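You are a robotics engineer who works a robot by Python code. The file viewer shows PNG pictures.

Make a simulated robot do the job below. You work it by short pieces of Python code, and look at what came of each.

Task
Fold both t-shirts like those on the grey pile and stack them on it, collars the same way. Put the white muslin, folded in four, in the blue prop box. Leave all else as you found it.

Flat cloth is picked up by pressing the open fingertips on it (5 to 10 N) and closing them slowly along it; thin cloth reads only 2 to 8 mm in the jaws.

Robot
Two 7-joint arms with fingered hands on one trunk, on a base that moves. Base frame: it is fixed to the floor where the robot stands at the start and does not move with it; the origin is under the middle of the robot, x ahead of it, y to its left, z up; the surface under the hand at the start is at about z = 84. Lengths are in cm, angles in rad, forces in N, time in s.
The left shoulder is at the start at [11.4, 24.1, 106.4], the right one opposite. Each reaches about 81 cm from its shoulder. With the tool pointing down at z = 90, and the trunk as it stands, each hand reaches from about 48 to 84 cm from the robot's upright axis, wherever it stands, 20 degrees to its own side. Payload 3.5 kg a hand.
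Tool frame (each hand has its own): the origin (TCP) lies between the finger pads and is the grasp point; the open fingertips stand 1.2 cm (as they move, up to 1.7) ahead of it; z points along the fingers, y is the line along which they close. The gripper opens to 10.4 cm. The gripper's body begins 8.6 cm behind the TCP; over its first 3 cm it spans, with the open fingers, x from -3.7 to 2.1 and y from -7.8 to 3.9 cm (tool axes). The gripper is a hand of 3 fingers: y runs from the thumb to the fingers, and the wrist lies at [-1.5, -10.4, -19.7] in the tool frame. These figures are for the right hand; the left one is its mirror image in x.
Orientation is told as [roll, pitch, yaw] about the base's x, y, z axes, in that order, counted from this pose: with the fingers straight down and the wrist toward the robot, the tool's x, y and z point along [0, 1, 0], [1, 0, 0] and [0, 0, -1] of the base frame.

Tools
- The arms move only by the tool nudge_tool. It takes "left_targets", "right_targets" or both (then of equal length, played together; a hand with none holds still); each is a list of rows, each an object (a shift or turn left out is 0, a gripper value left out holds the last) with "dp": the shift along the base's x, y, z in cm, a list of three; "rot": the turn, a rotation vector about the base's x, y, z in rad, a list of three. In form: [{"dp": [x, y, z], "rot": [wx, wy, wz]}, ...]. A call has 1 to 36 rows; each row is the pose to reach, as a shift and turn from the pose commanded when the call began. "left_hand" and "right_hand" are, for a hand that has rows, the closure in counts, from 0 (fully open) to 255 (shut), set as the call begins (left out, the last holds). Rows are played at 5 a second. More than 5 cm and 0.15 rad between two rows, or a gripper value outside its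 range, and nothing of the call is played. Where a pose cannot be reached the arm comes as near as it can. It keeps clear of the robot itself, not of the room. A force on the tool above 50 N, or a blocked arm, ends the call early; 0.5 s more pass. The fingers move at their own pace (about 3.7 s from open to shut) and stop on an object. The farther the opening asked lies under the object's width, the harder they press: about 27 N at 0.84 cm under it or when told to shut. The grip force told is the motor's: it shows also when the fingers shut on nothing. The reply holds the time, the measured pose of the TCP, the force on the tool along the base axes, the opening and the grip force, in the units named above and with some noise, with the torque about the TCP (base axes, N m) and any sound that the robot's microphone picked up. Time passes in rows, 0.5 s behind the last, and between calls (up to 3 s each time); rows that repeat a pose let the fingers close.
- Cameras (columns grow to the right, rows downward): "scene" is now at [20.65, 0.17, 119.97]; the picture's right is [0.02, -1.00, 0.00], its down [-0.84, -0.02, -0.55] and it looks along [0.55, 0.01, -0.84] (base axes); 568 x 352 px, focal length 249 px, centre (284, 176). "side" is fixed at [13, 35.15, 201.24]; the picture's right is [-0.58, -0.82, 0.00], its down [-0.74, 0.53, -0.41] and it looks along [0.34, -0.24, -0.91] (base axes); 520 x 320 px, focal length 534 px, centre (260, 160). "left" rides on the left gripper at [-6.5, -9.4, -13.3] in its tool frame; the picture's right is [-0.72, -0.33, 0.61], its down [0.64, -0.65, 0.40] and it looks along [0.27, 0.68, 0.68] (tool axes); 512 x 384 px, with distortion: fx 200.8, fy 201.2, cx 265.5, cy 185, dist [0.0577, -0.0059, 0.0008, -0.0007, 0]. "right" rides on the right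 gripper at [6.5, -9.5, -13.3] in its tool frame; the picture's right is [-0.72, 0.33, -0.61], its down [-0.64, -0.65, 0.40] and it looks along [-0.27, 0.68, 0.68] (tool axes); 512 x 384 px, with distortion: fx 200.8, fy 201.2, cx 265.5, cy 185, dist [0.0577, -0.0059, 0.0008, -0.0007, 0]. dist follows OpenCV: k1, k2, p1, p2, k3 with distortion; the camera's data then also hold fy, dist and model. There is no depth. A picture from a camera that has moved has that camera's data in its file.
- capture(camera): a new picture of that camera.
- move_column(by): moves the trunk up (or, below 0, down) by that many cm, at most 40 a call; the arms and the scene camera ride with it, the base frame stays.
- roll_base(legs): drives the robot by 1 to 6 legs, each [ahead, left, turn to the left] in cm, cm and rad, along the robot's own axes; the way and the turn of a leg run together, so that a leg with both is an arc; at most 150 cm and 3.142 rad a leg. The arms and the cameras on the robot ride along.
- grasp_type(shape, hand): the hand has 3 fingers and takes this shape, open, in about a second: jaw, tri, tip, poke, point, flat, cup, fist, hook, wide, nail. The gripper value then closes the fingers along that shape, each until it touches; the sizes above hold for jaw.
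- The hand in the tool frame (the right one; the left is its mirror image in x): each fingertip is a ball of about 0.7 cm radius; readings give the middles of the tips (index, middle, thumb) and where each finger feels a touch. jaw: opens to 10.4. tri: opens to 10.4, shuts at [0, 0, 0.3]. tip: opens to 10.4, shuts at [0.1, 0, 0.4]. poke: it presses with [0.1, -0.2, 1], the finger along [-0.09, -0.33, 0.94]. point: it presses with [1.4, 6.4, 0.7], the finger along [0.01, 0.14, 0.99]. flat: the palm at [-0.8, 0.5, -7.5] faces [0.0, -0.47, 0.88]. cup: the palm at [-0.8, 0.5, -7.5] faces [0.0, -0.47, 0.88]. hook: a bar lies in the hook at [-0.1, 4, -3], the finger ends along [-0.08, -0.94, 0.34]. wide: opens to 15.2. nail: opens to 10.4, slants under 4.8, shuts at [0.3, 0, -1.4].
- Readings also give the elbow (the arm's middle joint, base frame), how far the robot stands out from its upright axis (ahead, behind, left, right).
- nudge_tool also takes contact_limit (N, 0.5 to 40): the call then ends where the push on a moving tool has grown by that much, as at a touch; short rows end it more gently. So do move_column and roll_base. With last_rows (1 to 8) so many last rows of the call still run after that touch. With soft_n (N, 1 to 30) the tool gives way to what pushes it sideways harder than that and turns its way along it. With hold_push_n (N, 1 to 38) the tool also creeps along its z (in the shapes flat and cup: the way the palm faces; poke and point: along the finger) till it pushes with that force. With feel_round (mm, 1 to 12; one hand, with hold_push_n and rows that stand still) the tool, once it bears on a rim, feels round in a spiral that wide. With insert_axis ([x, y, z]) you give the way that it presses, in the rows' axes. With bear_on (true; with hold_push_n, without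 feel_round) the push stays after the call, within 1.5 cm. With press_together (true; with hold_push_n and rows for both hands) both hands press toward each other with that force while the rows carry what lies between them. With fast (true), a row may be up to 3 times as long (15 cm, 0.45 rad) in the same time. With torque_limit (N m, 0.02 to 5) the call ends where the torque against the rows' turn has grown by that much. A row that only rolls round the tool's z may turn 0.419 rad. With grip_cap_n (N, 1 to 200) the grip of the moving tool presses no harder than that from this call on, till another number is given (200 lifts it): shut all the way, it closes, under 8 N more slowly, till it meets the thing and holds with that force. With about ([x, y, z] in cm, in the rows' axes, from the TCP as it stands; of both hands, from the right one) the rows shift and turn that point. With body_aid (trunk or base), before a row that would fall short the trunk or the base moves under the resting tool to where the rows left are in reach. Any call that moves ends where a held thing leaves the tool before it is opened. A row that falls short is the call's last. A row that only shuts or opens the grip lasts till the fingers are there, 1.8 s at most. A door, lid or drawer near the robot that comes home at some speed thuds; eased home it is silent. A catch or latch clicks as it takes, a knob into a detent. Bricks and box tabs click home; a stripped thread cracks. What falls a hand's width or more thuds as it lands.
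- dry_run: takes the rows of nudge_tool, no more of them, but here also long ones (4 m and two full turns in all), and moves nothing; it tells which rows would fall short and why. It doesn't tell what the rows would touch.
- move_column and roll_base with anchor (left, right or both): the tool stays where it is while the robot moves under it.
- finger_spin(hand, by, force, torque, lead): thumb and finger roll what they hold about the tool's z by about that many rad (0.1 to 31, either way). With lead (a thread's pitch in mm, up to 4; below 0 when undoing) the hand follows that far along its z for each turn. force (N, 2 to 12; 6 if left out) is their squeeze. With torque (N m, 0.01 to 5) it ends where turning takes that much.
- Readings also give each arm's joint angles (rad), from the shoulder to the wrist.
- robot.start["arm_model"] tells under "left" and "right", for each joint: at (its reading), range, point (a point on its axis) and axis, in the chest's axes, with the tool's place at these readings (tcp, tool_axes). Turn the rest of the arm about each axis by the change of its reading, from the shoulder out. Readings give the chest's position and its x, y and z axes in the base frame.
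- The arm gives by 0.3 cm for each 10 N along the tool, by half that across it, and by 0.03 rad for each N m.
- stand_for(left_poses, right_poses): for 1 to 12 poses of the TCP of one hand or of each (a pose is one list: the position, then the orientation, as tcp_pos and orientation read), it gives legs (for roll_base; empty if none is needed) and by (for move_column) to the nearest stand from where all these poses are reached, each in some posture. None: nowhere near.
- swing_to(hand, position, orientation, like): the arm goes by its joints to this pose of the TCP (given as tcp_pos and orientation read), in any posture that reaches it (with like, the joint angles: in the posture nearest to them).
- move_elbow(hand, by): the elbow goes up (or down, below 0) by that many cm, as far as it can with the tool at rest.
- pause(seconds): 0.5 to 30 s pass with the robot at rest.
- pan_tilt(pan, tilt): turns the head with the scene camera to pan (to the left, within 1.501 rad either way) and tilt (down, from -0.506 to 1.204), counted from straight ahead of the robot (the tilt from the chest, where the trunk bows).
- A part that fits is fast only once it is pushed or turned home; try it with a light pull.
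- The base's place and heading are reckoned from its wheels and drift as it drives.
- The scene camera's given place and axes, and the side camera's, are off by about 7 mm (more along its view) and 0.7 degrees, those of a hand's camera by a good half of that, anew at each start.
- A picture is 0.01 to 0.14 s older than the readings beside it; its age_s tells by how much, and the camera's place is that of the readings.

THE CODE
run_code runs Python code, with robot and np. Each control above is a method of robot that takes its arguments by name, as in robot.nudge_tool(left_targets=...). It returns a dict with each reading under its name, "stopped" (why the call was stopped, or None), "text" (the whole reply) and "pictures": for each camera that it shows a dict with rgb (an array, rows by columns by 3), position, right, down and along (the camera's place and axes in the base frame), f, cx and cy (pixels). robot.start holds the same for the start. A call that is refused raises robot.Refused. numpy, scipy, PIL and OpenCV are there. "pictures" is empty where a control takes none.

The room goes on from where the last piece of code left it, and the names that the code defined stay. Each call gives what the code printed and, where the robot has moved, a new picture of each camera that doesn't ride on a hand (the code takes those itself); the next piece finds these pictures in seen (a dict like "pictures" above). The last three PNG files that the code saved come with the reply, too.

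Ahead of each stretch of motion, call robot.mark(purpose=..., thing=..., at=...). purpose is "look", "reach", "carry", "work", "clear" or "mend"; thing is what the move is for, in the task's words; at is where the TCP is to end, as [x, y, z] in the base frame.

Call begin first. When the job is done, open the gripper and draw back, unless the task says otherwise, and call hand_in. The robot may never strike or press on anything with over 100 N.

Request:
begin()

```text
The code runs in /workdir/runs/start0.
time_s: 0.0
left_tcp_pos: [39.31, 35.52, 99.82]
left_orientation: [0.002, 0.0, 0.0]
left_force: [0.0, 0.0, 0.0]
left_wrist_torque: [0.0, 0.0, 0.0]
left_gripper_width: 10.37
left_gripper_force: 0.0
left_shape: jaw
left_fingertips: [[-0.62, 5.81, 0.26], [1.11, 5.96, 0.41], [-0.08, -5.91, 0.26]]
left_joint angles: [0.621, 1.293, 0.426, 2.44, 1.491, -1.854, 0.759]
left_elbow: [16.3, 53.4, 100.6]
right_tcp_pos: [53.76, -2.12, 108.72]
right_orientation: [0.0, 0.002, 0.0]
right_force: [0.0, 0.0, 0.0]
right_wrist_torque: [0.0, 0.0, 0.0]
right_gripper_width: 10.35
right_gripper_force: 0.0
right_shape: jaw
right_fingertips: [[0.55, 5.8, 0.22], [-1.06, 5.94, 0.43], [-0.08, -5.96, 0.1]]
right_joint angles: [2.33, 0.288, -1.431, 1.637, 1.431, -1.676, 1.332]
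right_elbow: [37.4, -29.9, 120.8]
trunk travel left (down, up): [-16.3, 59.1]
robot x, y, heading: [-0.24, -0.28, -0.004]
stands out: [61.0, 24.0, 61.0, 36.0]
chest position: [9.44, -0.0, 106.93]
chest axes: [[0.965, 0.0, -0.2624], [0.0, 1.0, 0.0], [0.2624, 0.0, 0.965]]
head pan, tilt: [0.021, 0.99]
at 0 s; pictures: scene, side
```

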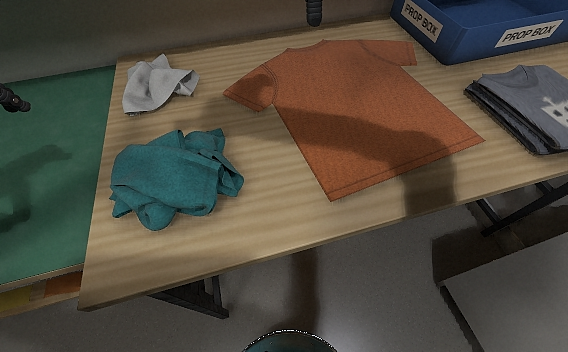

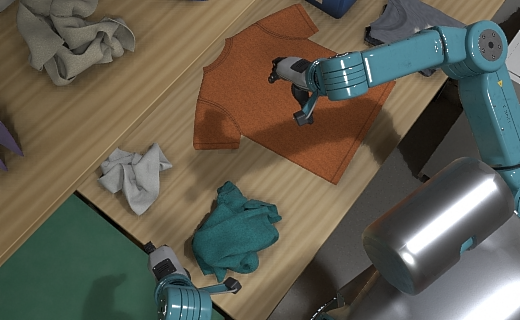

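```python
import numpy as np, cv2
from PIL import Image
print(robot.start.keys())
for k,v in robot.start['pictures'].items():
    print(k, {a:b for a,b in v.items() if a!='rgb'})
print(robot.start['arm_model'])
def save(p,name,s=2.5):
    im=p['rgb'] if isinstance(p,dict) else p
    im=cv2.resize(im,None,fx=s,fy=s,interpolation=cv2.INTER_CUBIC)
    Image.fromarray(im).save(name)
save(robot.start['pictures']['scene'],'a.png',3)
save(robot.start['pictures']['side'],'b.png',3)
r=robot.capture(camera='right')
print(r.keys())
print(r['text'])
```

```text
dict_keys(['stopped', 'text', 'time_s', 'left_tcp_pos', 'left_orientation', 'left_force', 'left_wrist_torque', 'left_gripper_width', 'left_gripper_force', 'left_shape', 'left_fingertips', 'left_joint angles', 'left_elbow', 'right_tcp_pos', 'right_orientation', 'right_force', 'right_wrist_torque', 'right_gripper_width', 'right_gripper_force', 'right_shape', 'right_fingertips', 'right_joint angles', 'right_elbow', 'trunk travel left (down, up)', 'robot x, y, heading', 'stands out', 'chest position', 'chest axes', 'head pan, tilt', 'pictures', 'arm_model'])
scene {'position': array([ 20.65,   0.17, 119.97]), 'right': array([ 0.0217, -0.9998,  0.    ]), 'down': array([-0.8355, -0.0181, -0.5492]), 'along': array([ 0.549 ,  0.0119, -0.8357]), 'f': 249.4, 'cx': 284.0, 'cy': 176.0, 'age_s': 0.123}
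right {'position': array([ 44.3 ,   4.43, 122.01]), 'right': array([ 0.3255, -0.7198,  0.6132]), 'down': array([-0.6536, -0.6399, -0.4041]), 'along': array([ 0.6833, -0.2692, -0.6787]), 'f': 200.8, 'cx': 265.5, 'cy': 185.0, 'fy': 201.2, 'dist': array([ 0.0577, -0.0059,  0.0008, -0.0007,  0.    ]), 'model': 'radial', 'age_s': 0.119}
left {'position': array([ 29.85,  29.06, 113.11]), 'right': array([-0.3265, -0.7182, -0.6145]), 'down': array([-0.6519,  0.6419, -0.4038]), 'along': array([ 0.6845,  0.2687, -0.6777]), 'f': 200.8, 'cx': 265.5, 'cy': 185.0, 'fy': 201.2, 'dist': array([ 0.0577, -0.0059,  0.0008, -0.0007,  0.    ]), 'model': 'radial', 'age_s': 0.126}
side {'position': array([ 13.  ,  35.15, 201.24]), 'right': array([-0.5788, -0.8155,  0.    ]), 'down': array([-0.7434,  0.5276, -0.4111]), 'along': array([ 0.3352, -0.2379, -0.9116]), 'f': 534.0, 'cx': 260.0, 'cy': 160.0, 'age_s': 0.126}
{'left': {'at': [0.62169, 1.29346, 0.42656, 2.43962, 1.49016, -1.85371, 0.75887], 'range': [[-1.15192, 2.96706], [-0.40143, 2.56563], [-2.56563, 2.56563], [0.03491, 2.51327], [-2.86234, 2.86234], [-2.00713, 2.00713], [-3.00197, 3.00197]], 'point': [[2.0, 17.35, 0.0], [2.0, 24.05, 0.0], [3.44, 32.75, -2.01], [8.27, 53.38, -4.26], [11.52, 49.53, 3.62], [15.43, 37.01, 17.28], [19.78, 37.01, 13.91]], 'axis': [[0.0, -1.0, 0.0], [0.8129, 0.0, 0.5824], [-0.1595, -0.9618, 0.2226], [0.8462, -0.2493, -0.4709], [-0.2065, 0.6612, -0.7212], [-0.4214, -0.7253, -0.5443], [-0.7903, -0.0007, 0.6128]], 'slides': [False, False, False, False, False, False, False], 'tcp': [30.68, 35.52, 0.98], 'tool_axes': [[-0.0003, 1.0, 0.0008], [0.965, 0.0001, 0.2624], [0.2624, 0.0009, -0.965]]}, 'right': {'at': [2.32967, 0.28798, -1.43134, 1.63625, 1.43152, -1.67552, 1.33081], 'range': [[-1.15192, 2.96706], [-0.40143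, 2.56563], [-2.56563, 2.56563], [0.03491, 2.51327], [-2.86234, 2.86234], [-2.00713, 2.00713], [-3.00197, 3.00197]], 'point': [[2.0, -17.35, 0.0], [2.0, -24.05, 0.0], [8.3, -26.62, 5.97], [23.3, -29.89, 20.74], [25.87, -21.92, 24.92], [27.05, -3.63, 29.67], [31.4, -3.63, 26.29]], 'axis': [[0.0, -1.0, 0.0], [0.688, 0.0, -0.7257], [0.6958, -0.284, 0.6597], [-0.71, -0.1333, 0.6914], [0.0626, 0.9661, 0.2506], [0.596, -0.2376, 0.767], [0.7896, -0.0001, -0.6136]], 'slides': [False, False, False, False, False, False, False], 'tcp': [42.29, -2.12, 13.36], 'tool_axes': [[0.0001, 1.0, -0.0002], [0.9652, 0.0, 0.2614], [0.2614, -0.0002, -0.9652]]}}
dict_keys(['stopped', 'text', 'taken', 'pictures'])
taken
at 0 s; pictures: a.png, b.png
```

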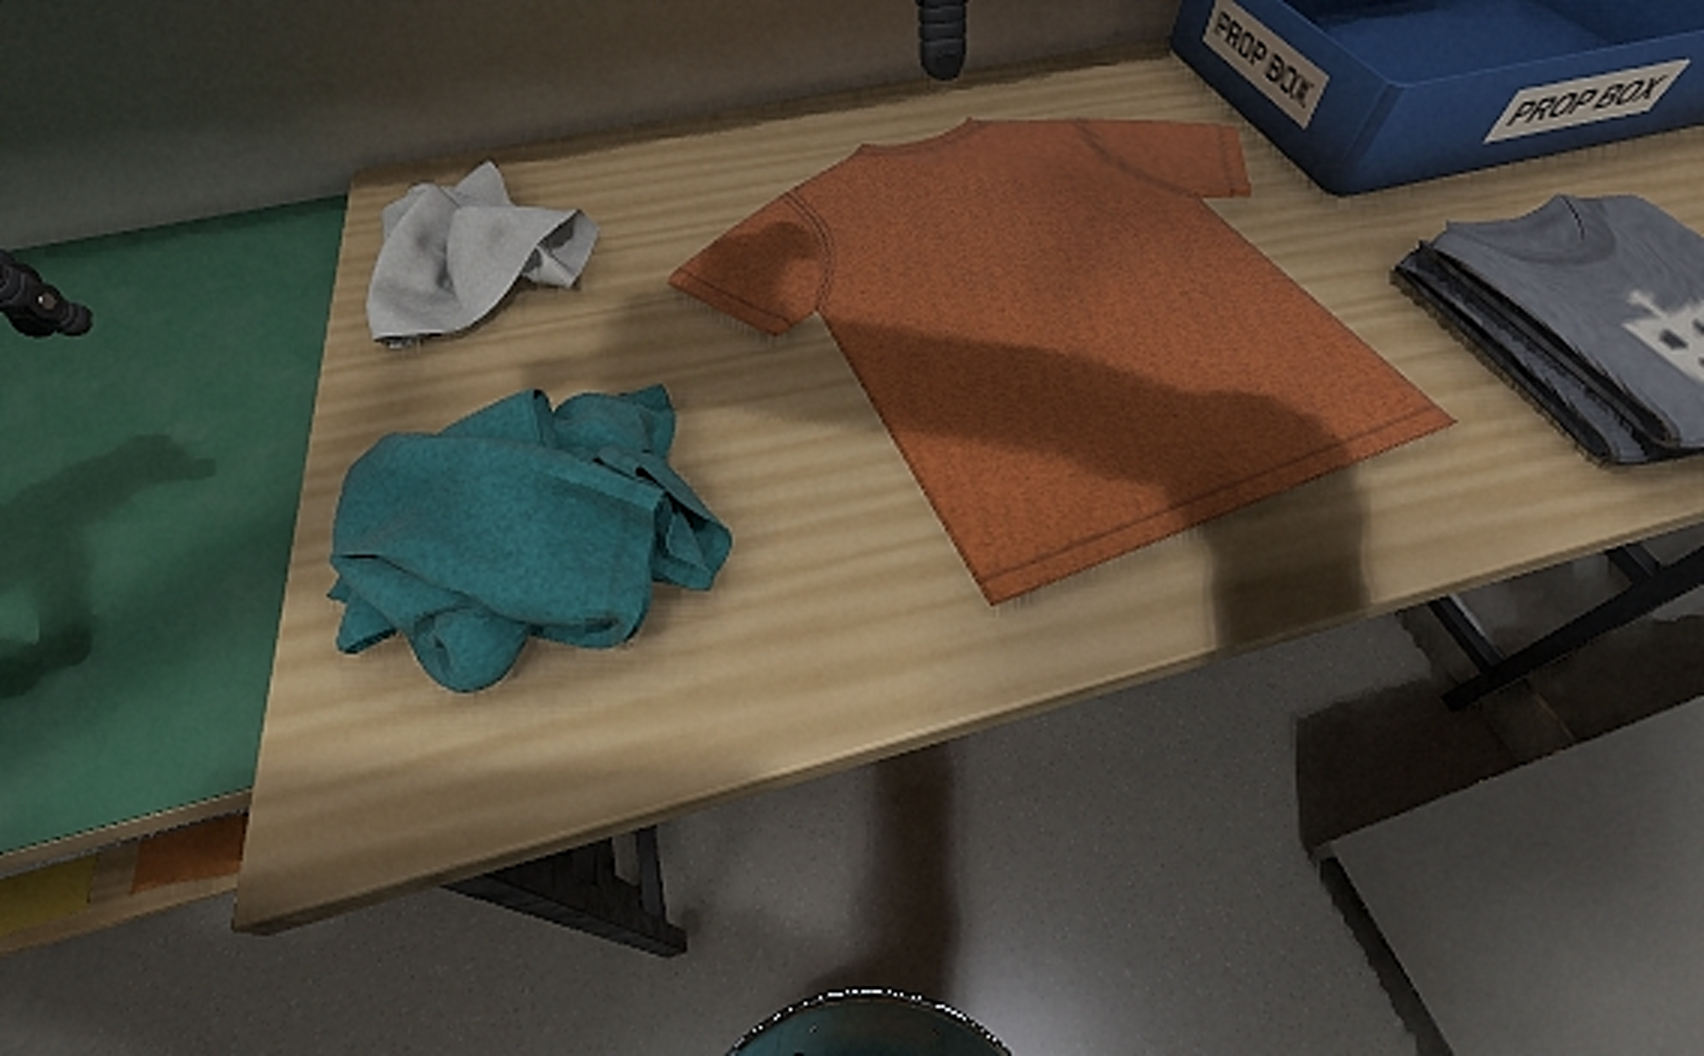

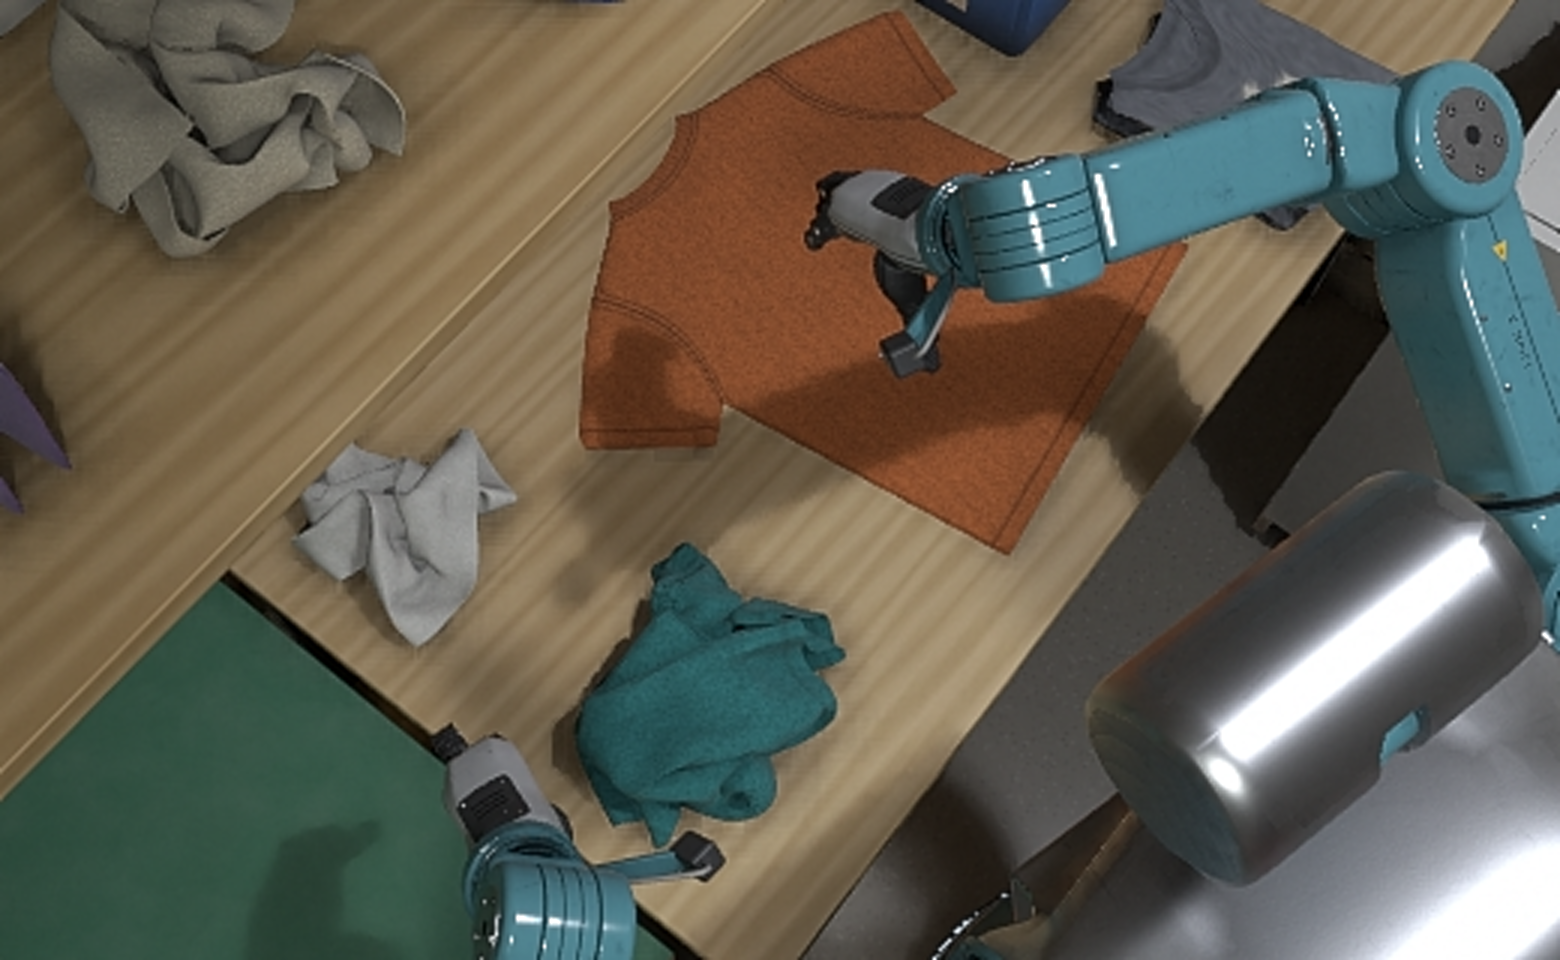

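```python
P0=robot.start['pictures']
save(P0['left'],'a.png',2.5)
save(P0['right'],'b.png',2.5)
def proj(p,X):
    X=np.asarray(X,float)
    d=X-np.asarray(p['position'])
    x=d@np.asarray(p['right']);y=d@np.asarray(p['down']);z=d@np.asarray(p['along'])
    z=np.where(z<1e-3,np.nan,z)
    a=x/z;b=y/z
    if 'dist' in p:
        k1,k2,p1,p2,k3=p['dist']
        r2=a*a+b*b
        r2=np.where(r2>5,np.nan,r2)
        rad=1+k1*r2+k2*r2*r2+k3*r2**3
        a,b=a*rad+2*p1*a*b+p2*(r2+2*a*a), b*rad+p1*(r2+2*b*b)+2*p2*a*b
    return np.stack([p['cx']+p['f']*a,p['cy']+p.get('fy',p['f'])*b],-1)
def ray(p,u,v):
    if 'dist' in p:
        K=np.array([[p['f'],0,p['cx']],[0,p['fy'],p['cy']],[0,0,1]])
        a,b=cv2.undistortPoints(np.array([[[u,v]]],float),K,np.array(p['dist']))[0,0]
    else:
        a=(u-p['cx'])/p['f'];b=(v-p['cy'])/p['f']
    d=np.asarray(p['along'])+a*np.asarray(p['right'])+b*np.asarray(p['down'])
    return np.asarray(p['position'],float),d/np.linalg.norm(d)
def hit(p,u,v,z=84):
    o,d=ray(p,u,v); return o+d*(z-o[2])/d[2]
def tri(*obs):
    A=np.zeros((3,3));b=np.zeros(3);R=[]
    for p,u,v in obs:
        o,d=ray(p,u,v);M=np.eye(3)-np.outer(d,d);A+=M;b+=M@o;R.append((o,M))
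    X=np.linalg.solve(A,b)
    return X,[float(np.linalg.norm(M@(X-o))) for o,M in R]
def ortho(p,xr=(15,100),yr=(-75,50),z=84,s=10,grid=10,name=None,gain=1.0,marks=None):
    # picture: up = +x, left = +y
    H=int((xr[1]-xr[0])*s);W=int((yr[1]-yr[0])*s)
    xs=xr[1]-(np.arange(H)+.5)/s; ys=yr[1]-(np.arange(W)+.5)/s
    X=np.stack(np.broadcast_arrays(xs[:,None],ys[None,:],z),-1)
    uv=np.nan_to_num(proj(p,X),nan=-10).astype(np.float32)
    im=cv2.remap(p['rgb'],uv[...,0]-.5,uv[...,1]-.5,cv2.INTER_CUBIC)
    im=np.clip(im*gain,0,255).astype(np.uint8).copy()
    if grid:
        ov=im.copy()
        for x in range(int(np.ceil(xr[0]/grid))*grid,int(xr[1])+1,grid):
            r=int((xr[1]-x)*s);cv2.line(ov,(0,r),(W,r),(255,255,255),1)
        for y in range(int(np.ceil(yr[0]/grid))*grid,int(yr[1])+1,grid):
            c=int((yr[1]-y)*s);cv2.line(ov,(c,0),(c,H),(255,255,255),1)
        im=cv2.addWeighted(im,.75,ov,.25,0)
        for x in range(int(np.ceil(xr[0]/grid))*grid,int(xr[1])+1,grid):
            r=int((xr[1]-x)*s);cv2.putText(im,str(x),(2,r-2),0,.45,(255,255,0),1)
        for y in range(int(np.ceil(yr[0]/grid))*grid,int(yr[1])+1,grid):
            c=int((yr[1]-y)*s);cv2.putText(im,str(y),(c+2,12),0,.45,(255,255,0),1)
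    for m in (marks or []):
        cv2.circle(im,(int((yr[1]-m[1])*s),int((xr[1]-m[0])*s)),4,(255,0,255),1)
    if name: Image.fromarray(im).save(name)
    return im
ortho(P0['scene'],name='c.png',gain=1.3)
sc,sd=P0['scene'],P0['side']
for n,a,b in [('hemL',(993,604),(1008,554)),('armpitL',(819,312),(724,404)),('sleeveLtop',(669,281),(583,448)),('collarL',(862,145),(611,203)),('collarR',(969,119),(678,117)),('sleeveRtop',(1236,126),(900,11)),('sleeveRbot',(1250,195),(956,96)),('hemR',(1455,422),(1187,245))]:
    print(n,tri((sc,a[0]/3,a[1]/3),(sd,b[0]/3,b[1]/3)),hit(sc,a[0]/3,a[1]/3).round(1),hit(sd,b[0]/3,b[1]/3).round(1))
```

```text
hemL (array([41.3985542 , -7.69895712, 80.40072336]), [0.053145914704813876, 0.05314591470480252]) [39.5 -7.  84. ] [40.5 -6.4 84. ]
armpitL (array([65.44803366,  3.66628248, 81.51631493]), [0.024777326842711736, 0.02477732684270335]) [62.6  3.4 84. ] [64.3  4.3 84. ]
sleeveLtop (array([68.77711006, 15.55022132, 81.56618163]), [0.03284008240032626, 0.032840082400319937]) [65.7 14.6 84. ] [67.7 15.9 84. ]
collarL (array([87.39132591,  0.69637213, 82.08931987]), [0.007506957841147289, 0.007506957841150466]) [84.   0.7 84. ] [86.2  1.2 84. ]
collarR (array([91.52305671, -9.2576214 , 82.35047796]), [0.0246648135656903, 0.024664813565698596]) [88.4 -8.9 84. ] [90.4 -8.6 84. ]
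sleeveRtop (array([ 88.92114493, -32.76834744,  83.32252433]), [0.30986995018300467, 0.30986995018298863]) [ 87.8 -32.5  84. ] [ 88.5 -32.   84. ]
sleeveRbot (array([ 78.13769126, -31.01228241,  83.44937323]), [0.3620760118766383, 0.36207601187662003]) [ 77.4 -31.   84. ] [ 77.9 -30.3  84. ]
hemR (array([ 53.95066752, -37.65427818,  83.2955381 ]), [0.4511745541808431, 0.4511745541808452]) [ 53.2 -37.4  84. ] [ 53.9 -36.8  84. ]
at 0 s; pictures: a.png, b.png, c.png
```

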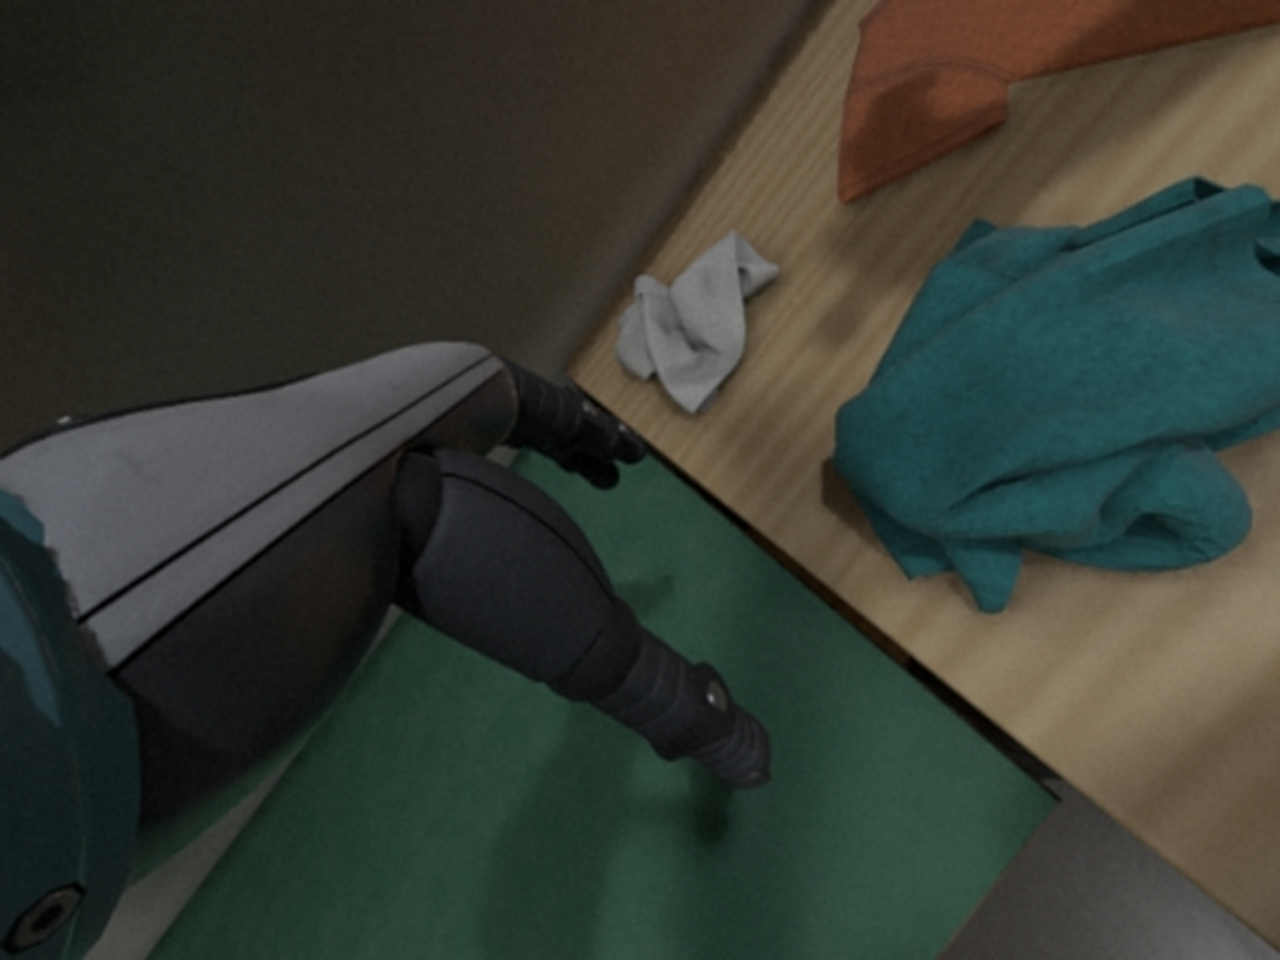

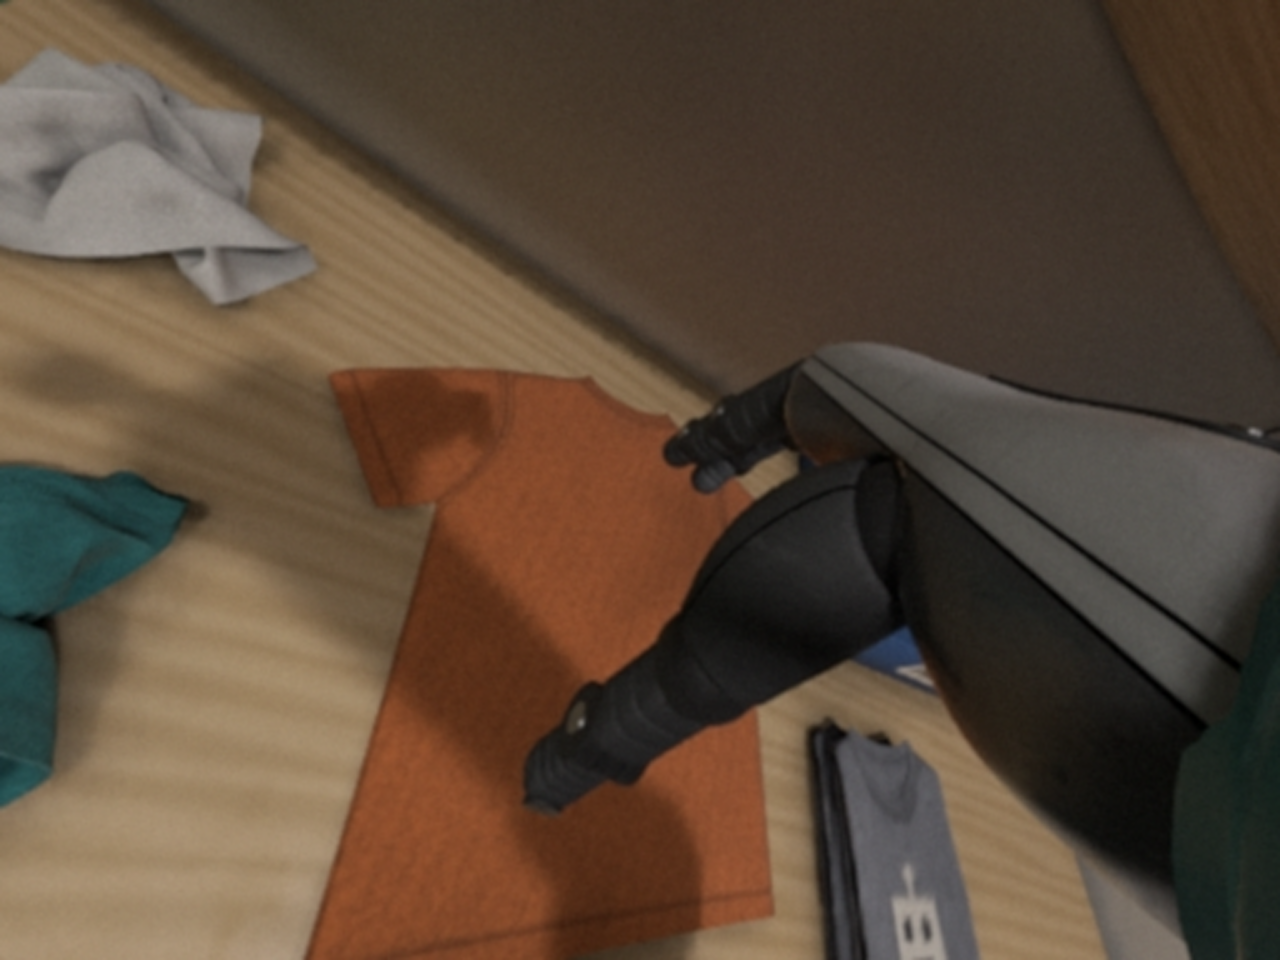

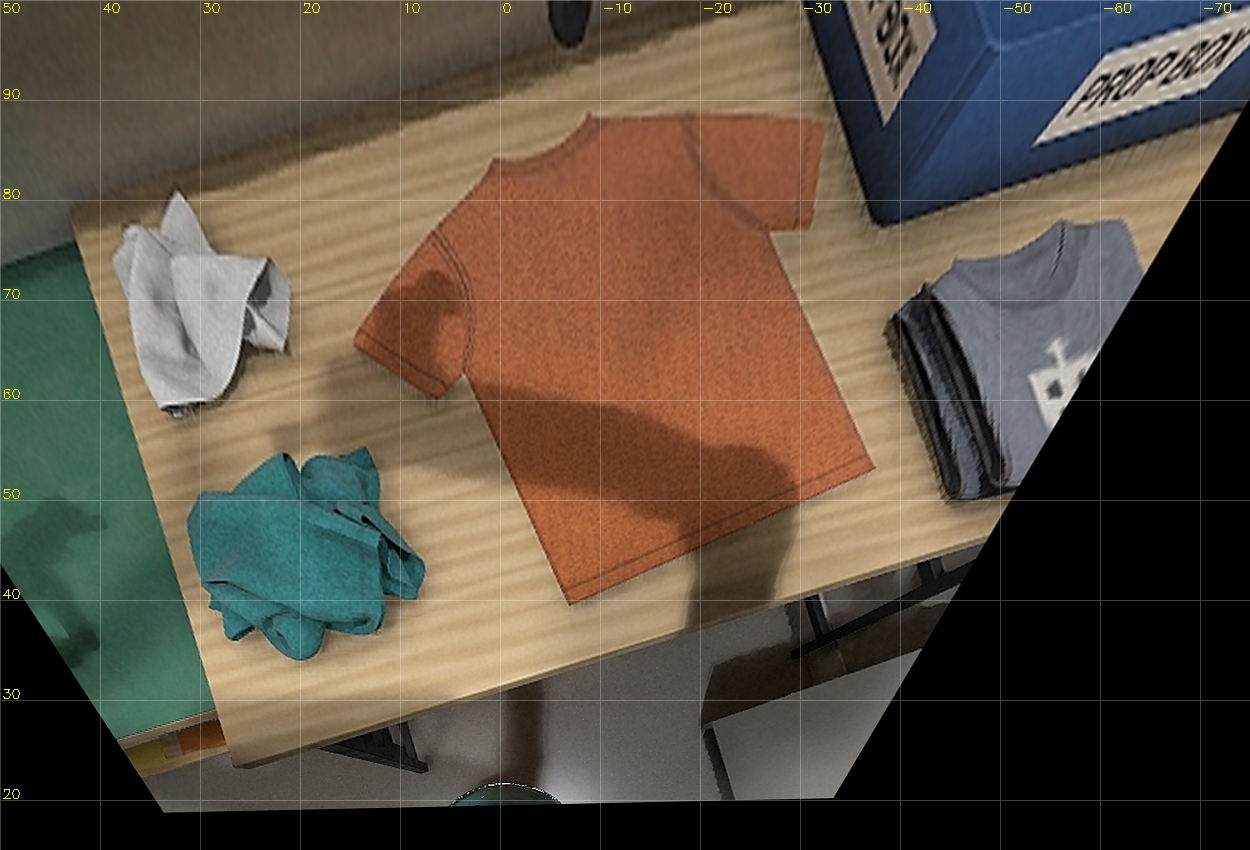

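```python
robot.mark(purpose='look',thing='grey pile and prop box',at=[53.8,-2.1,108.7])
r=robot.pan_tilt(pan=-0.85,tilt=0.75)
print(r['text'])
p1=robot.capture(camera='scene')['pictures']['scene']
save(p1,'a.png',3)
ortho(p1,xr=(0,120),yr=(-110,0),name='b.png',gain=1.3)
```

```text
time_s: 1.6
left_tcp_pos: [39.31, 35.52, 99.82]
left_orientation: [0.0, 0.0, 0.0]
left_force: [0.1, 0.4, -0.1]
left_wrist_torque: [-0.05, 0.0, -0.03]
left_gripper_width: 10.37
left_gripper_force: 0.0
left_shape: jaw
left_fingertips: [[-0.62, 5.81, 0.26], [1.11, 5.96, 0.41], [-0.08, -5.91, 0.26]]
left_joint angles: [0.621, 1.293, 0.426, 2.44, 1.491, -1.854, 0.759]
left_elbow: [16.3, 53.4, 100.6]
right_tcp_pos: [53.76, -2.12, 108.72]
right_orientation: [0.0, 0.002, 0.0]
right_force: [0.3, -0.1, -0.1]
right_wrist_torque: [0.02, 0.03, 0.01]
right_gripper_width: 10.35
right_gripper_force: 0.1
right_shape: jaw
right_fingertips: [[0.55, 5.8, 0.22], [-1.06, 5.94, 0.43], [-0.08, -5.96, 0.1]]
right_joint angles: [2.33, 0.288, -1.431, 1.637, 1.431, -1.676, 1.332]
right_elbow: [37.4, -29.9, 120.8]
trunk travel left (down, up): [-16.3, 59.1]
robot x, y, heading: [-0.24, -0.28, -0.004]
stands out: [61.0, 24.0, 61.0, 36.0]
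chest position: [9.44, -0.0, 106.93]
chest axes: [[0.965, 0.0, -0.2624], [0.0, 1.0, 0.0], [0.2624, 0.0, 0.965]]
head pan, tilt: [-0.852, 0.75]
at 2 s; pictures: scene, side, a.png, b.png
```

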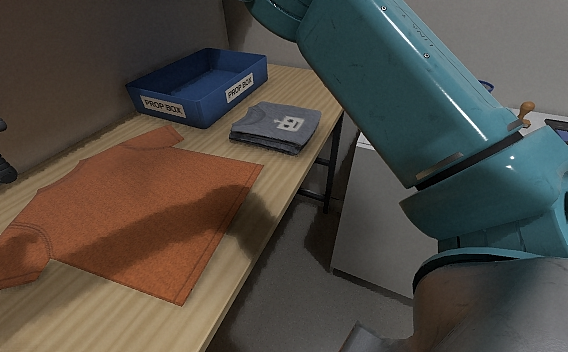

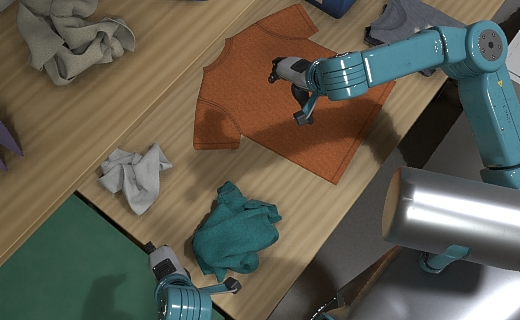

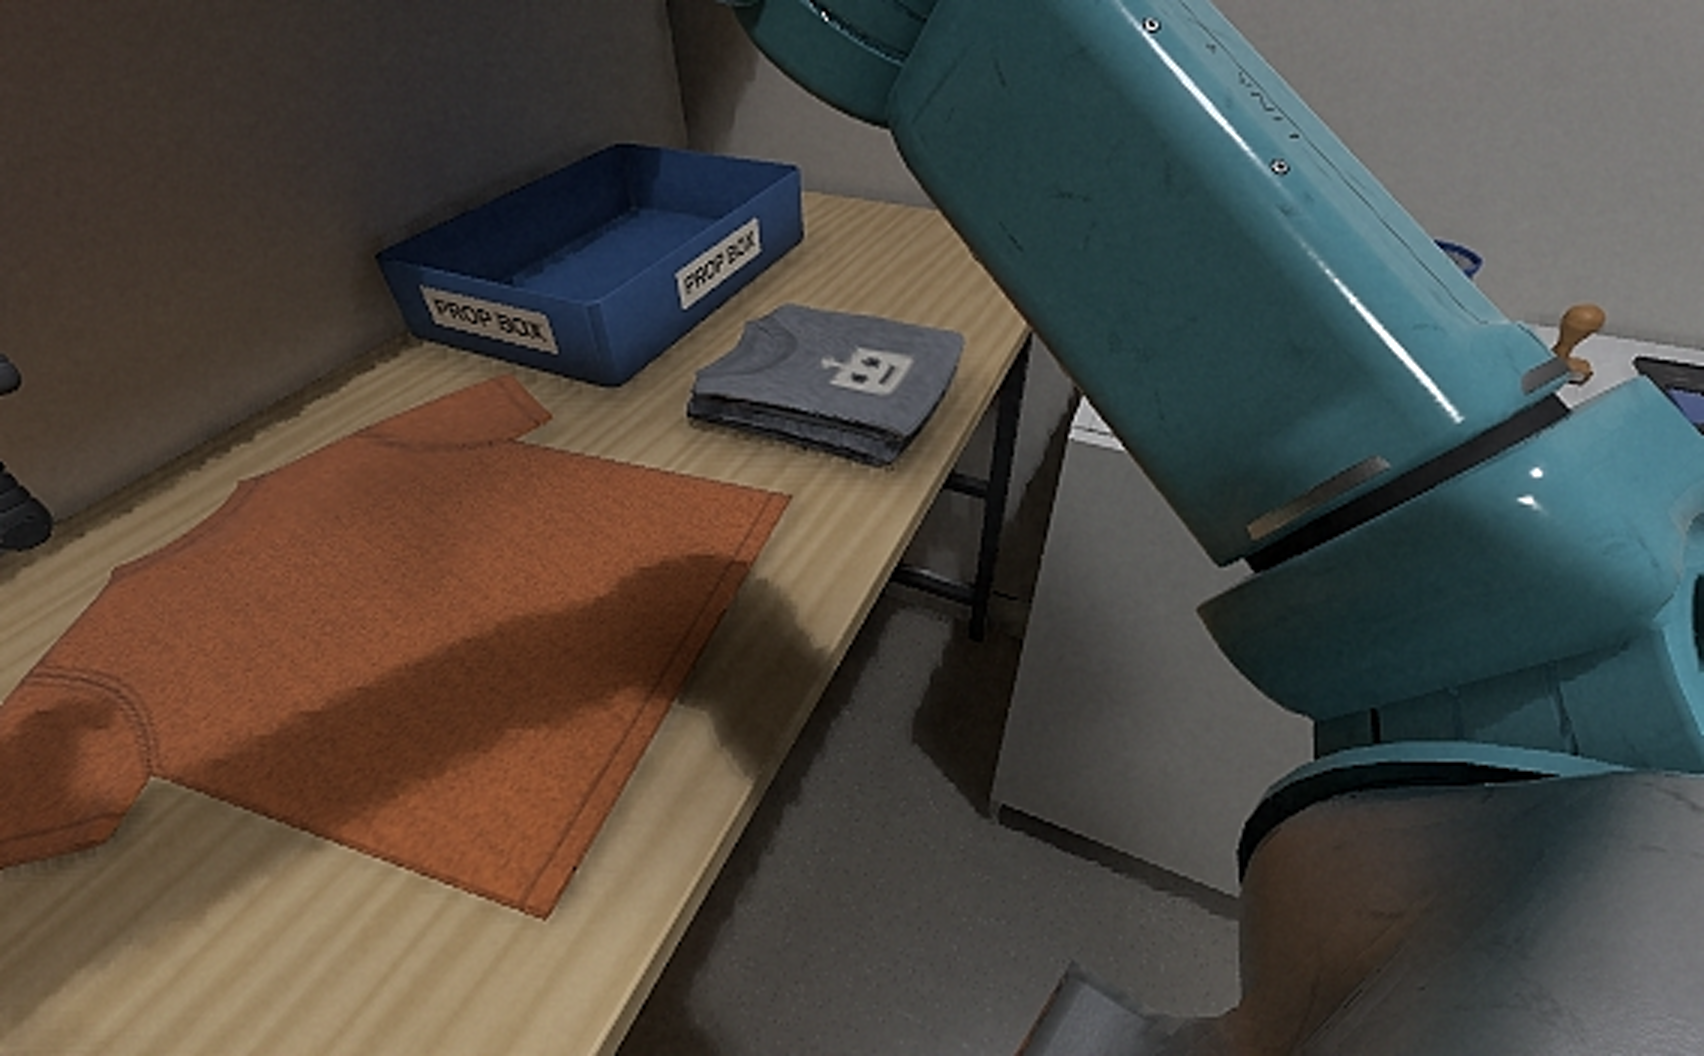

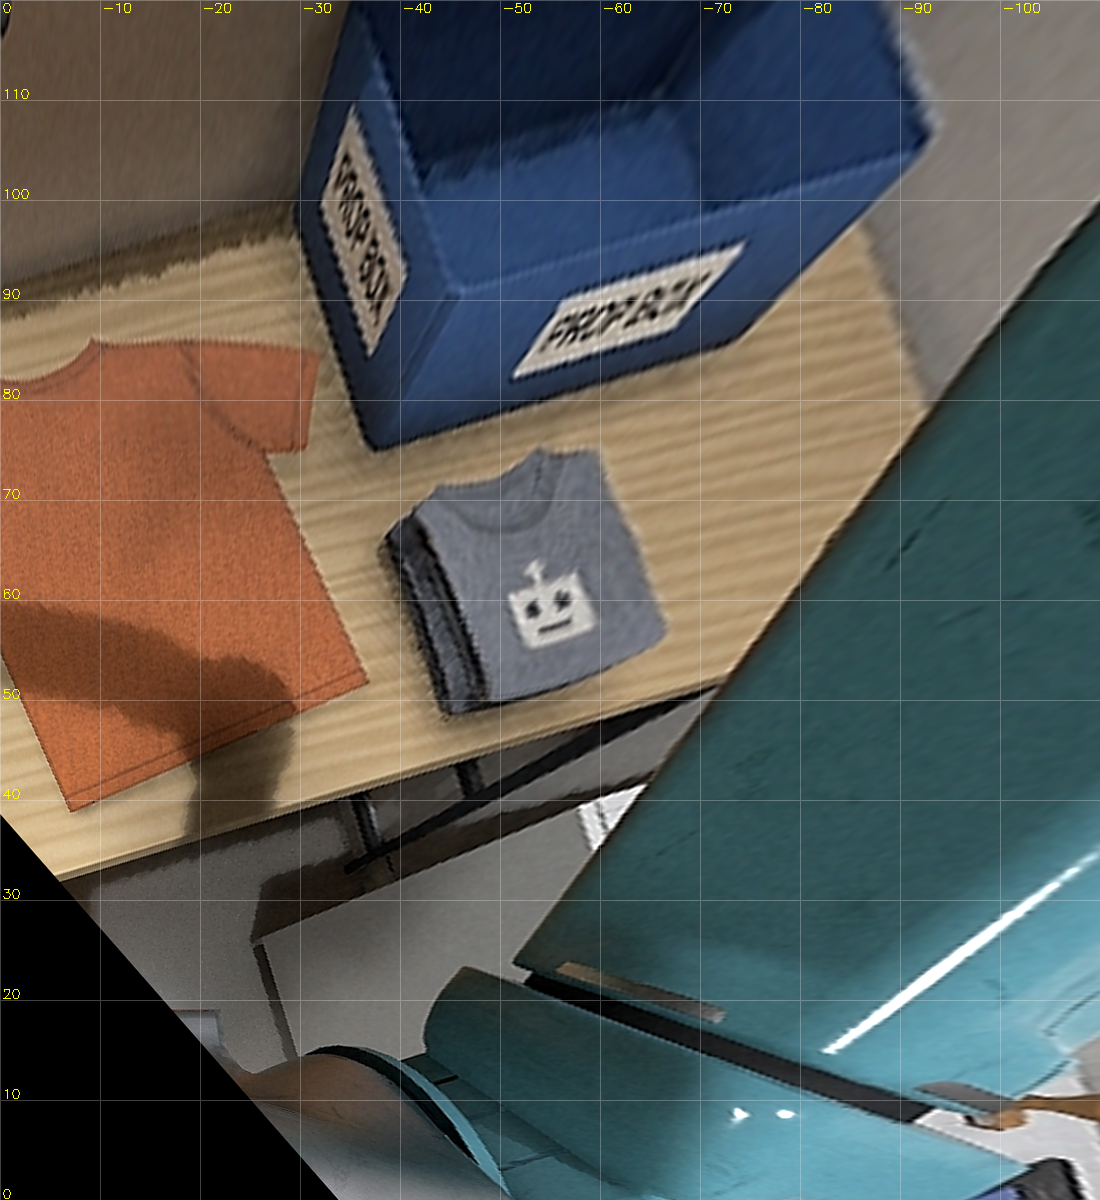

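```python
import time
print({a:b for a,b in p1.items() if a!='rgb'})
H3=lambda p,u,v,z=84,s=3: hit(p,u/s,v/s,z)
print('front edge scene',[H3(sc,*a).round(1) for a in [(236,925),(900,738),(1700,510)]])
print('front edge side',[H3(sd,*a).round(1) for a in [(800,957),(1100,557),(1340,232)]])
print('front edge p1',[H3(p1,*a).round(1) for a in [(612,1052),(1028,325)]])
print('back left corner',H3(sc,352,176).round(1),H3(sd,226,568).round(1),H3(P0['left'],565,372,s=2.5).round(1))
print('cabinet floor',H3(p1,1000,822,0).round(1),H3(p1,1238,920,0).round(1),H3(sc,1312,875,0).round(1),H3(sc,1425,1056,0).round(1))
print('table leg',H3(p1,978,640,0).round(1),H3(sc,683,950,0).round(1),H3(sc,1450,705,0).round(1))
print('base corner',H3(p1,1073,963,20).round(1),H3(p1,1073,963,30).round(1))
th=np.radians(16.3); V=np.array([np.cos(th),np.sin(th),0]);U=np.array([np.sin(th),-np.cos(th),0]);O=np.array([23.6,26.7,0])
uv=lambda X:np.array([(np.asarray(X)-O)@U,(np.asarray(X)-O)@V,X[2]]).round(1)
for a in [(1100,0),(1280,340)]:
    o,d=ray(P0['right'],a[0]/2.5,a[1]/2.5)
    for vw in (60,62,64):
        t=(vw-(o-O)@V)/(d@V); print('shelf/wall',vw,uv(o+t*d))
for z in (125,130,135,140,145):
    print(z,[uv(H3(sd,*a,z=z)) for a in [(0,795),(400,370),(770,0)]])
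for a in [(170,0),(720,400)]: print('back edge',uv(H3(P0['right'],*a,s=2.5)))
print('box',[uv(H3(p1,*a)) for a in [(415,338),(615,386),(802,237)]])
for z in (91,92,93):print('rim',z,[uv(H3(p1,*a,z=z)) for a in [(378,256),(597,301),(800,167),(620,144)]])
for z in (86,87,88):print('pile',z,[uv(H3(p1,*a,z=z)) for a in [(697,385),(903,432),(963,333),(788,304)]])
print('pile bottom',[uv(H3(p1,*a)) for a in [(688,420),(888,466)]])
```

```text
{'position': array([ 19.02,  -6.67, 121.93]), 'right': array([-0.7519, -0.6593,  0.    ]), 'down': array([-0.4498,  0.513 , -0.7311]), 'along': array([ 0.482 , -0.5497, -0.6823]), 'f': 249.4, 'cx': 284.0, 'cy': 176.0, 'age_s': 0.129}
front edge scene [array([23.5, 26.5, 84. ]), array([32.1, -1.9, 84. ]), array([ 46.6, -48.8,  84. ])]
front edge side [array([25.1, 24.8, 84. ]), array([ 36.1, -12.1,  84. ]), array([ 47.3, -48.4,  84. ])]
front edge p1 [array([32., -6., 84.]), array([ 52.5, -72.8,  84. ])]
back left corner [78.4 43.1 84. ] [75.1 44.3 84. ] [81.8 46.7 84. ]
cabinet floor [ 38.7 -66.8   0. ] [  2.8 -77.8   0. ] [ 39.9 -67.1   0. ] [ 18.3 -75.    0. ]
table leg [ 63.4 -96.6   0. ] [28.3 24.   0. ] [ 66.5 -98.2  -0. ]
base corner [ 18.9 -47.7  20. ] [ 18.9 -43.7  30. ]
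shelf/wall 60 [ 51.5  60.  127.8]
shelf/wall 62 [ 52.5  62.  128. ]
shelf/wall 64 [ 53.6  64.  128.3]
shelf/wall 60 [ 92.3  60.  128.3]
shelf/wall 62 [ 95.1  62.  128.5]
shelf/wall 64 [ 97.9  64.  128.8]
125 [array([-20.3,  32.6, 125. ]), array([  8.3,  33.6, 125. ]), array([ 40.4,  33.7, 125. ])]
130 [array([-19.7,  29.9, 130. ]), array([  7. ,  30.9, 130. ]), array([ 37.1,  31. , 130. ])]
135 [array([-19.1,  27.3, 135. ]), array([  5.7,  28.2, 135. ]), array([ 33.7,  28.3, 135. ])]
140 [array([-18.5,  24.6, 140. ]), array([  4.5,  25.5, 140. ]), array([ 30.3,  25.5, 140. ])]
145 [array([-17.9,  22. , 145. ]), array([  3.2,  22.7, 145. ]), array([ 26.9,  22.8, 145. ])]
back edge [ 0.2 63.4 84. ]
back edge [60.1 60.6 84. ]
box [array([74.6, 55.8, 84. ]), array([75.9, 31.6, 84. ]), array([114.2,  32.1,  84. ])]
rim 91 [array([76.8, 59.6, 91. ]), array([78.2, 33.6, 91. ]), array([118.2,  34.1,  91. ]), array([116.3,  60.5,  91. ])]
rim 92 [array([75.3, 57.2, 92. ]), array([76.7, 32. , 92. ]), array([115.4,  32.6,  92. ]), array([113.6,  58.1,  92. ])]
rim 93 [array([73.8, 54.8, 93. ]), array([75.1, 30.5, 93. ]), array([112.6,  31. ,  93. ]), array([110.8,  55.7,  93. ])]
pile 86 [array([76.7, 22.7, 86. ]), array([77.8,  3.5, 86. ]), array([95.5,  4.4, 86. ]), array([93.7, 22.8, 86. ])]
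pile 87 [array([75.4, 21.7, 87. ]), array([76.5,  3.1, 87. ]), array([93.7,  3.9, 87. ]), array([91.9, 21.8, 87. ])]
pile 88 [array([74.1, 20.7, 88. ]), array([75.2,  2.6, 88. ]), array([91.9,  3.4, 88. ]), array([90.2, 20.8, 88. ])]
pile bottom [array([74.1, 22.3, 84. ]), array([75.6,  3.8, 84. ])]
at 2 s; pictures: none, as the robot has not moved
```

```python
from scipy.spatial.transform import Rotation as Rot
from scipy.optimize import least_squares
AM=robot.start['arm_model']
R0=np.array([[0,1,0],[1,0,0],[0,0,-1]],float).T
def Rori(o): return Rot.from_euler('xyz',o).as_matrix()@R0
def ori_of(R): return Rot.from_matrix(R@R0.T).as_euler('xyz')
def rodr(a,t):
    K=np.array([[0,-a[2],a[1]],[a[2],0,-a[0]],[-a[1],a[0],0]]);return np.eye(3)+np.sin(t)*K+(1-np.cos(t))*K@K
_M={h:dict(at=np.array(AM[h]['at']),pt=np.array(AM[h]['point']),ax=np.array(AM[h]['axis'])/np.linalg.norm(AM[h]['axis'],axis=1)[:,None],tcp=np.array(AM[h]['tcp']),T=Rot.from_matrix(np.array(AM[h]['tool_axes']).T).as_matrix(),lo=np.array(AM[h]['range'])[:,0],hi=np.array(AM[h]['range'])[:,1]) for h in AM}
def fk(h,q):
    m=_M[h];R=np.eye(3);t=np.zeros(3);pts=[];axs=[]
    for i in range(7):
        pts.append(R@m['pt'][i]+t);axs.append(R@m['ax'][i])
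        Ri=rodr(m['ax'][i],q[i]-m['at'][i]); t=R@(m['pt'][i]-Ri@m['pt'][i])+t; R=R@Ri
    return R@m['tcp']+t,R@m['T'],np.array(pts),np.array(axs)
def ik(h,p,R,q0,it=60,margin=0.04):
    m=_M[h];q=np.array(q0,float);lo=m['lo']+margin;hi=m['hi']-margin;mid=(lo+hi)/2
    for k in range(it):
        x,Rx,pts,axs=fk(h,q)
        e=np.r_[p-x,25*Rot.from_matrix(R@Rx.T).as_rotvec()]
        if np.linalg.norm(e)<0.05:break
        J=np.vstack([np.cross(axs,x-pts).T,25*axs.T])
        w=np.ones(7)
        for _ in range(3):
            Jw=J*w; dq=w*(Jw.T@np.linalg.solve(Jw@Jw.T+4*np.eye(6),e))
            bad=((q<=lo+1e-6)&(dq<0))|((q>=hi-1e-6)&(dq>0))
            if not bad.any():break
            w[bad]=0
        n=np.abs(dq).max()
        if n>0.3:dq*=0.3/n
        q=np.clip(q+dq,lo,hi)
    return q,float(np.linalg.norm(e))
def chest(dz,bow,cx=9.44):
    return np.array([cx,0,106.93+dz]),Rot.from_euler('y',bow).as_matrix()
for h in ('left','right'):
    print(h,np.linalg.norm(np.diff(np.vstack([_M[h]['pt'],_M[h]['tcp']]),axis=0),axis=1).round(1))
def reachmap(h,dz,bow,ori,z=85.3,cx=9.44):
    c,Rc=chest(dz,bow,cx);R=Rc.T@Rori(ori)
    seeds=[_M[h]['at'],np.array([1.2,0.8,-0.5,1.6,1.0,-1.3,1.0]),np.array([1.8,1.0,-1.2,1.6,1.4,-1.3,1.0])]
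    print(h,'dz',dz,'bow',bow,'ori',ori)
    for x in range(90,29,-5):
        s=''
        for y in range(40,-61,-5):
            ok=False
            for q0 in seeds:
                q,e=ik(h,Rc.T@(np.array([x,y,z])-c),R,q0,it=40)
                if e<0.3:ok=True;break
            s+=('#' if ok else '.')+('|' if y==0 else '')
        print(x,s)
t=time.time()
reachmap('right',0,0.265,[0,0,0]);reachmap('right',15,0.2,[0,0,0],cx=7);reachmap('right',15,0.2,[0,0,0.8],cx=7);reachmap('right',15,0.2,[0,0,1.57],cx=7)
print(time.time()-t)
print(robot.stand_for(right_poses=[[38,-5,85.3,0,0,0]]))
print(robot.dry_run(right_targets=[{'dp':[-15,-5,-23],'rot':[0,0,0]}])['text'])
```

```text
left [ 6.7  9.  21.3  9.4 18.9  5.5 17. ]
right [ 6.7  9.1 21.3  9.4 18.9  5.5 17. ]
right dz 0 bow 0.265 ori [0, 0, 0]
90 .........|............
85 .........|............
80 .........|...##.......
75 ........#|#########...
70 .......##|###########.
65 ......###|############
60 .....####|############
55 .....####|############
50 .....####|############
45 .....####|###..#######
40 .....####|#......#####
35 .....####|........####
30 ......##.|.........###
right dz 15 bow 0.2 ori [0, 0, 0]
90 .........|............
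85 .........|............
80 .........|............
75 .........|..####......
70 ........#|#########...
65 .......##|###########.
60 ......###|############
55 .....####|############
50 .....####|############
45 .....####|############
40 .....####|############
35 .....####|##....######
30 .....####|#......#####
right dz 15 bow 0.2 ori [0, 0, 0.8]
90 .........|............
85 .........|............
80 .........|............
75 .........|............
70 .........|#####.......
65 ......###|########....
60 .....####|#########...
55 ....#####|###########.
50 ....#####|###########.
45 ...######|############
40 ...######|############
35 ...######|############
30 ...######|#....#######
right dz 15 bow 0.2 ori [0, 0, 1.57]
90 .........|............
85 .........|............
80 .........|............
75 .........|............
70 .........|............
65 .........|............
60 .......##|######......
55 .....####|########....
50 ....#####|##########..
45 ....#####|###########.
40 ...######|###########.
35 ...######|############
30 ...######|############
15.154325008392334
{'stopped': None, 'text': 'legs: []\nby: 0.0', 'legs': [], 'by': 0.0, 'pictures': {}}
right hand would fall short: row 1 (row 1: joint 4 at its end (1 is at the shoulder); short by 1.0 cm and 0.0 rad; the last pose is in reach with the trunk moved by 5.0 cm; with body_aid the robot looks for a place from which the rows are in reach)
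right fingertips at the last pose, as now bent (base frame): [[44.6, -6.5, 85.4], [44.7, -8.2, 85.3], [32.9, -7.1, 85.5]]
at 2 s; pictures: scene, side
```

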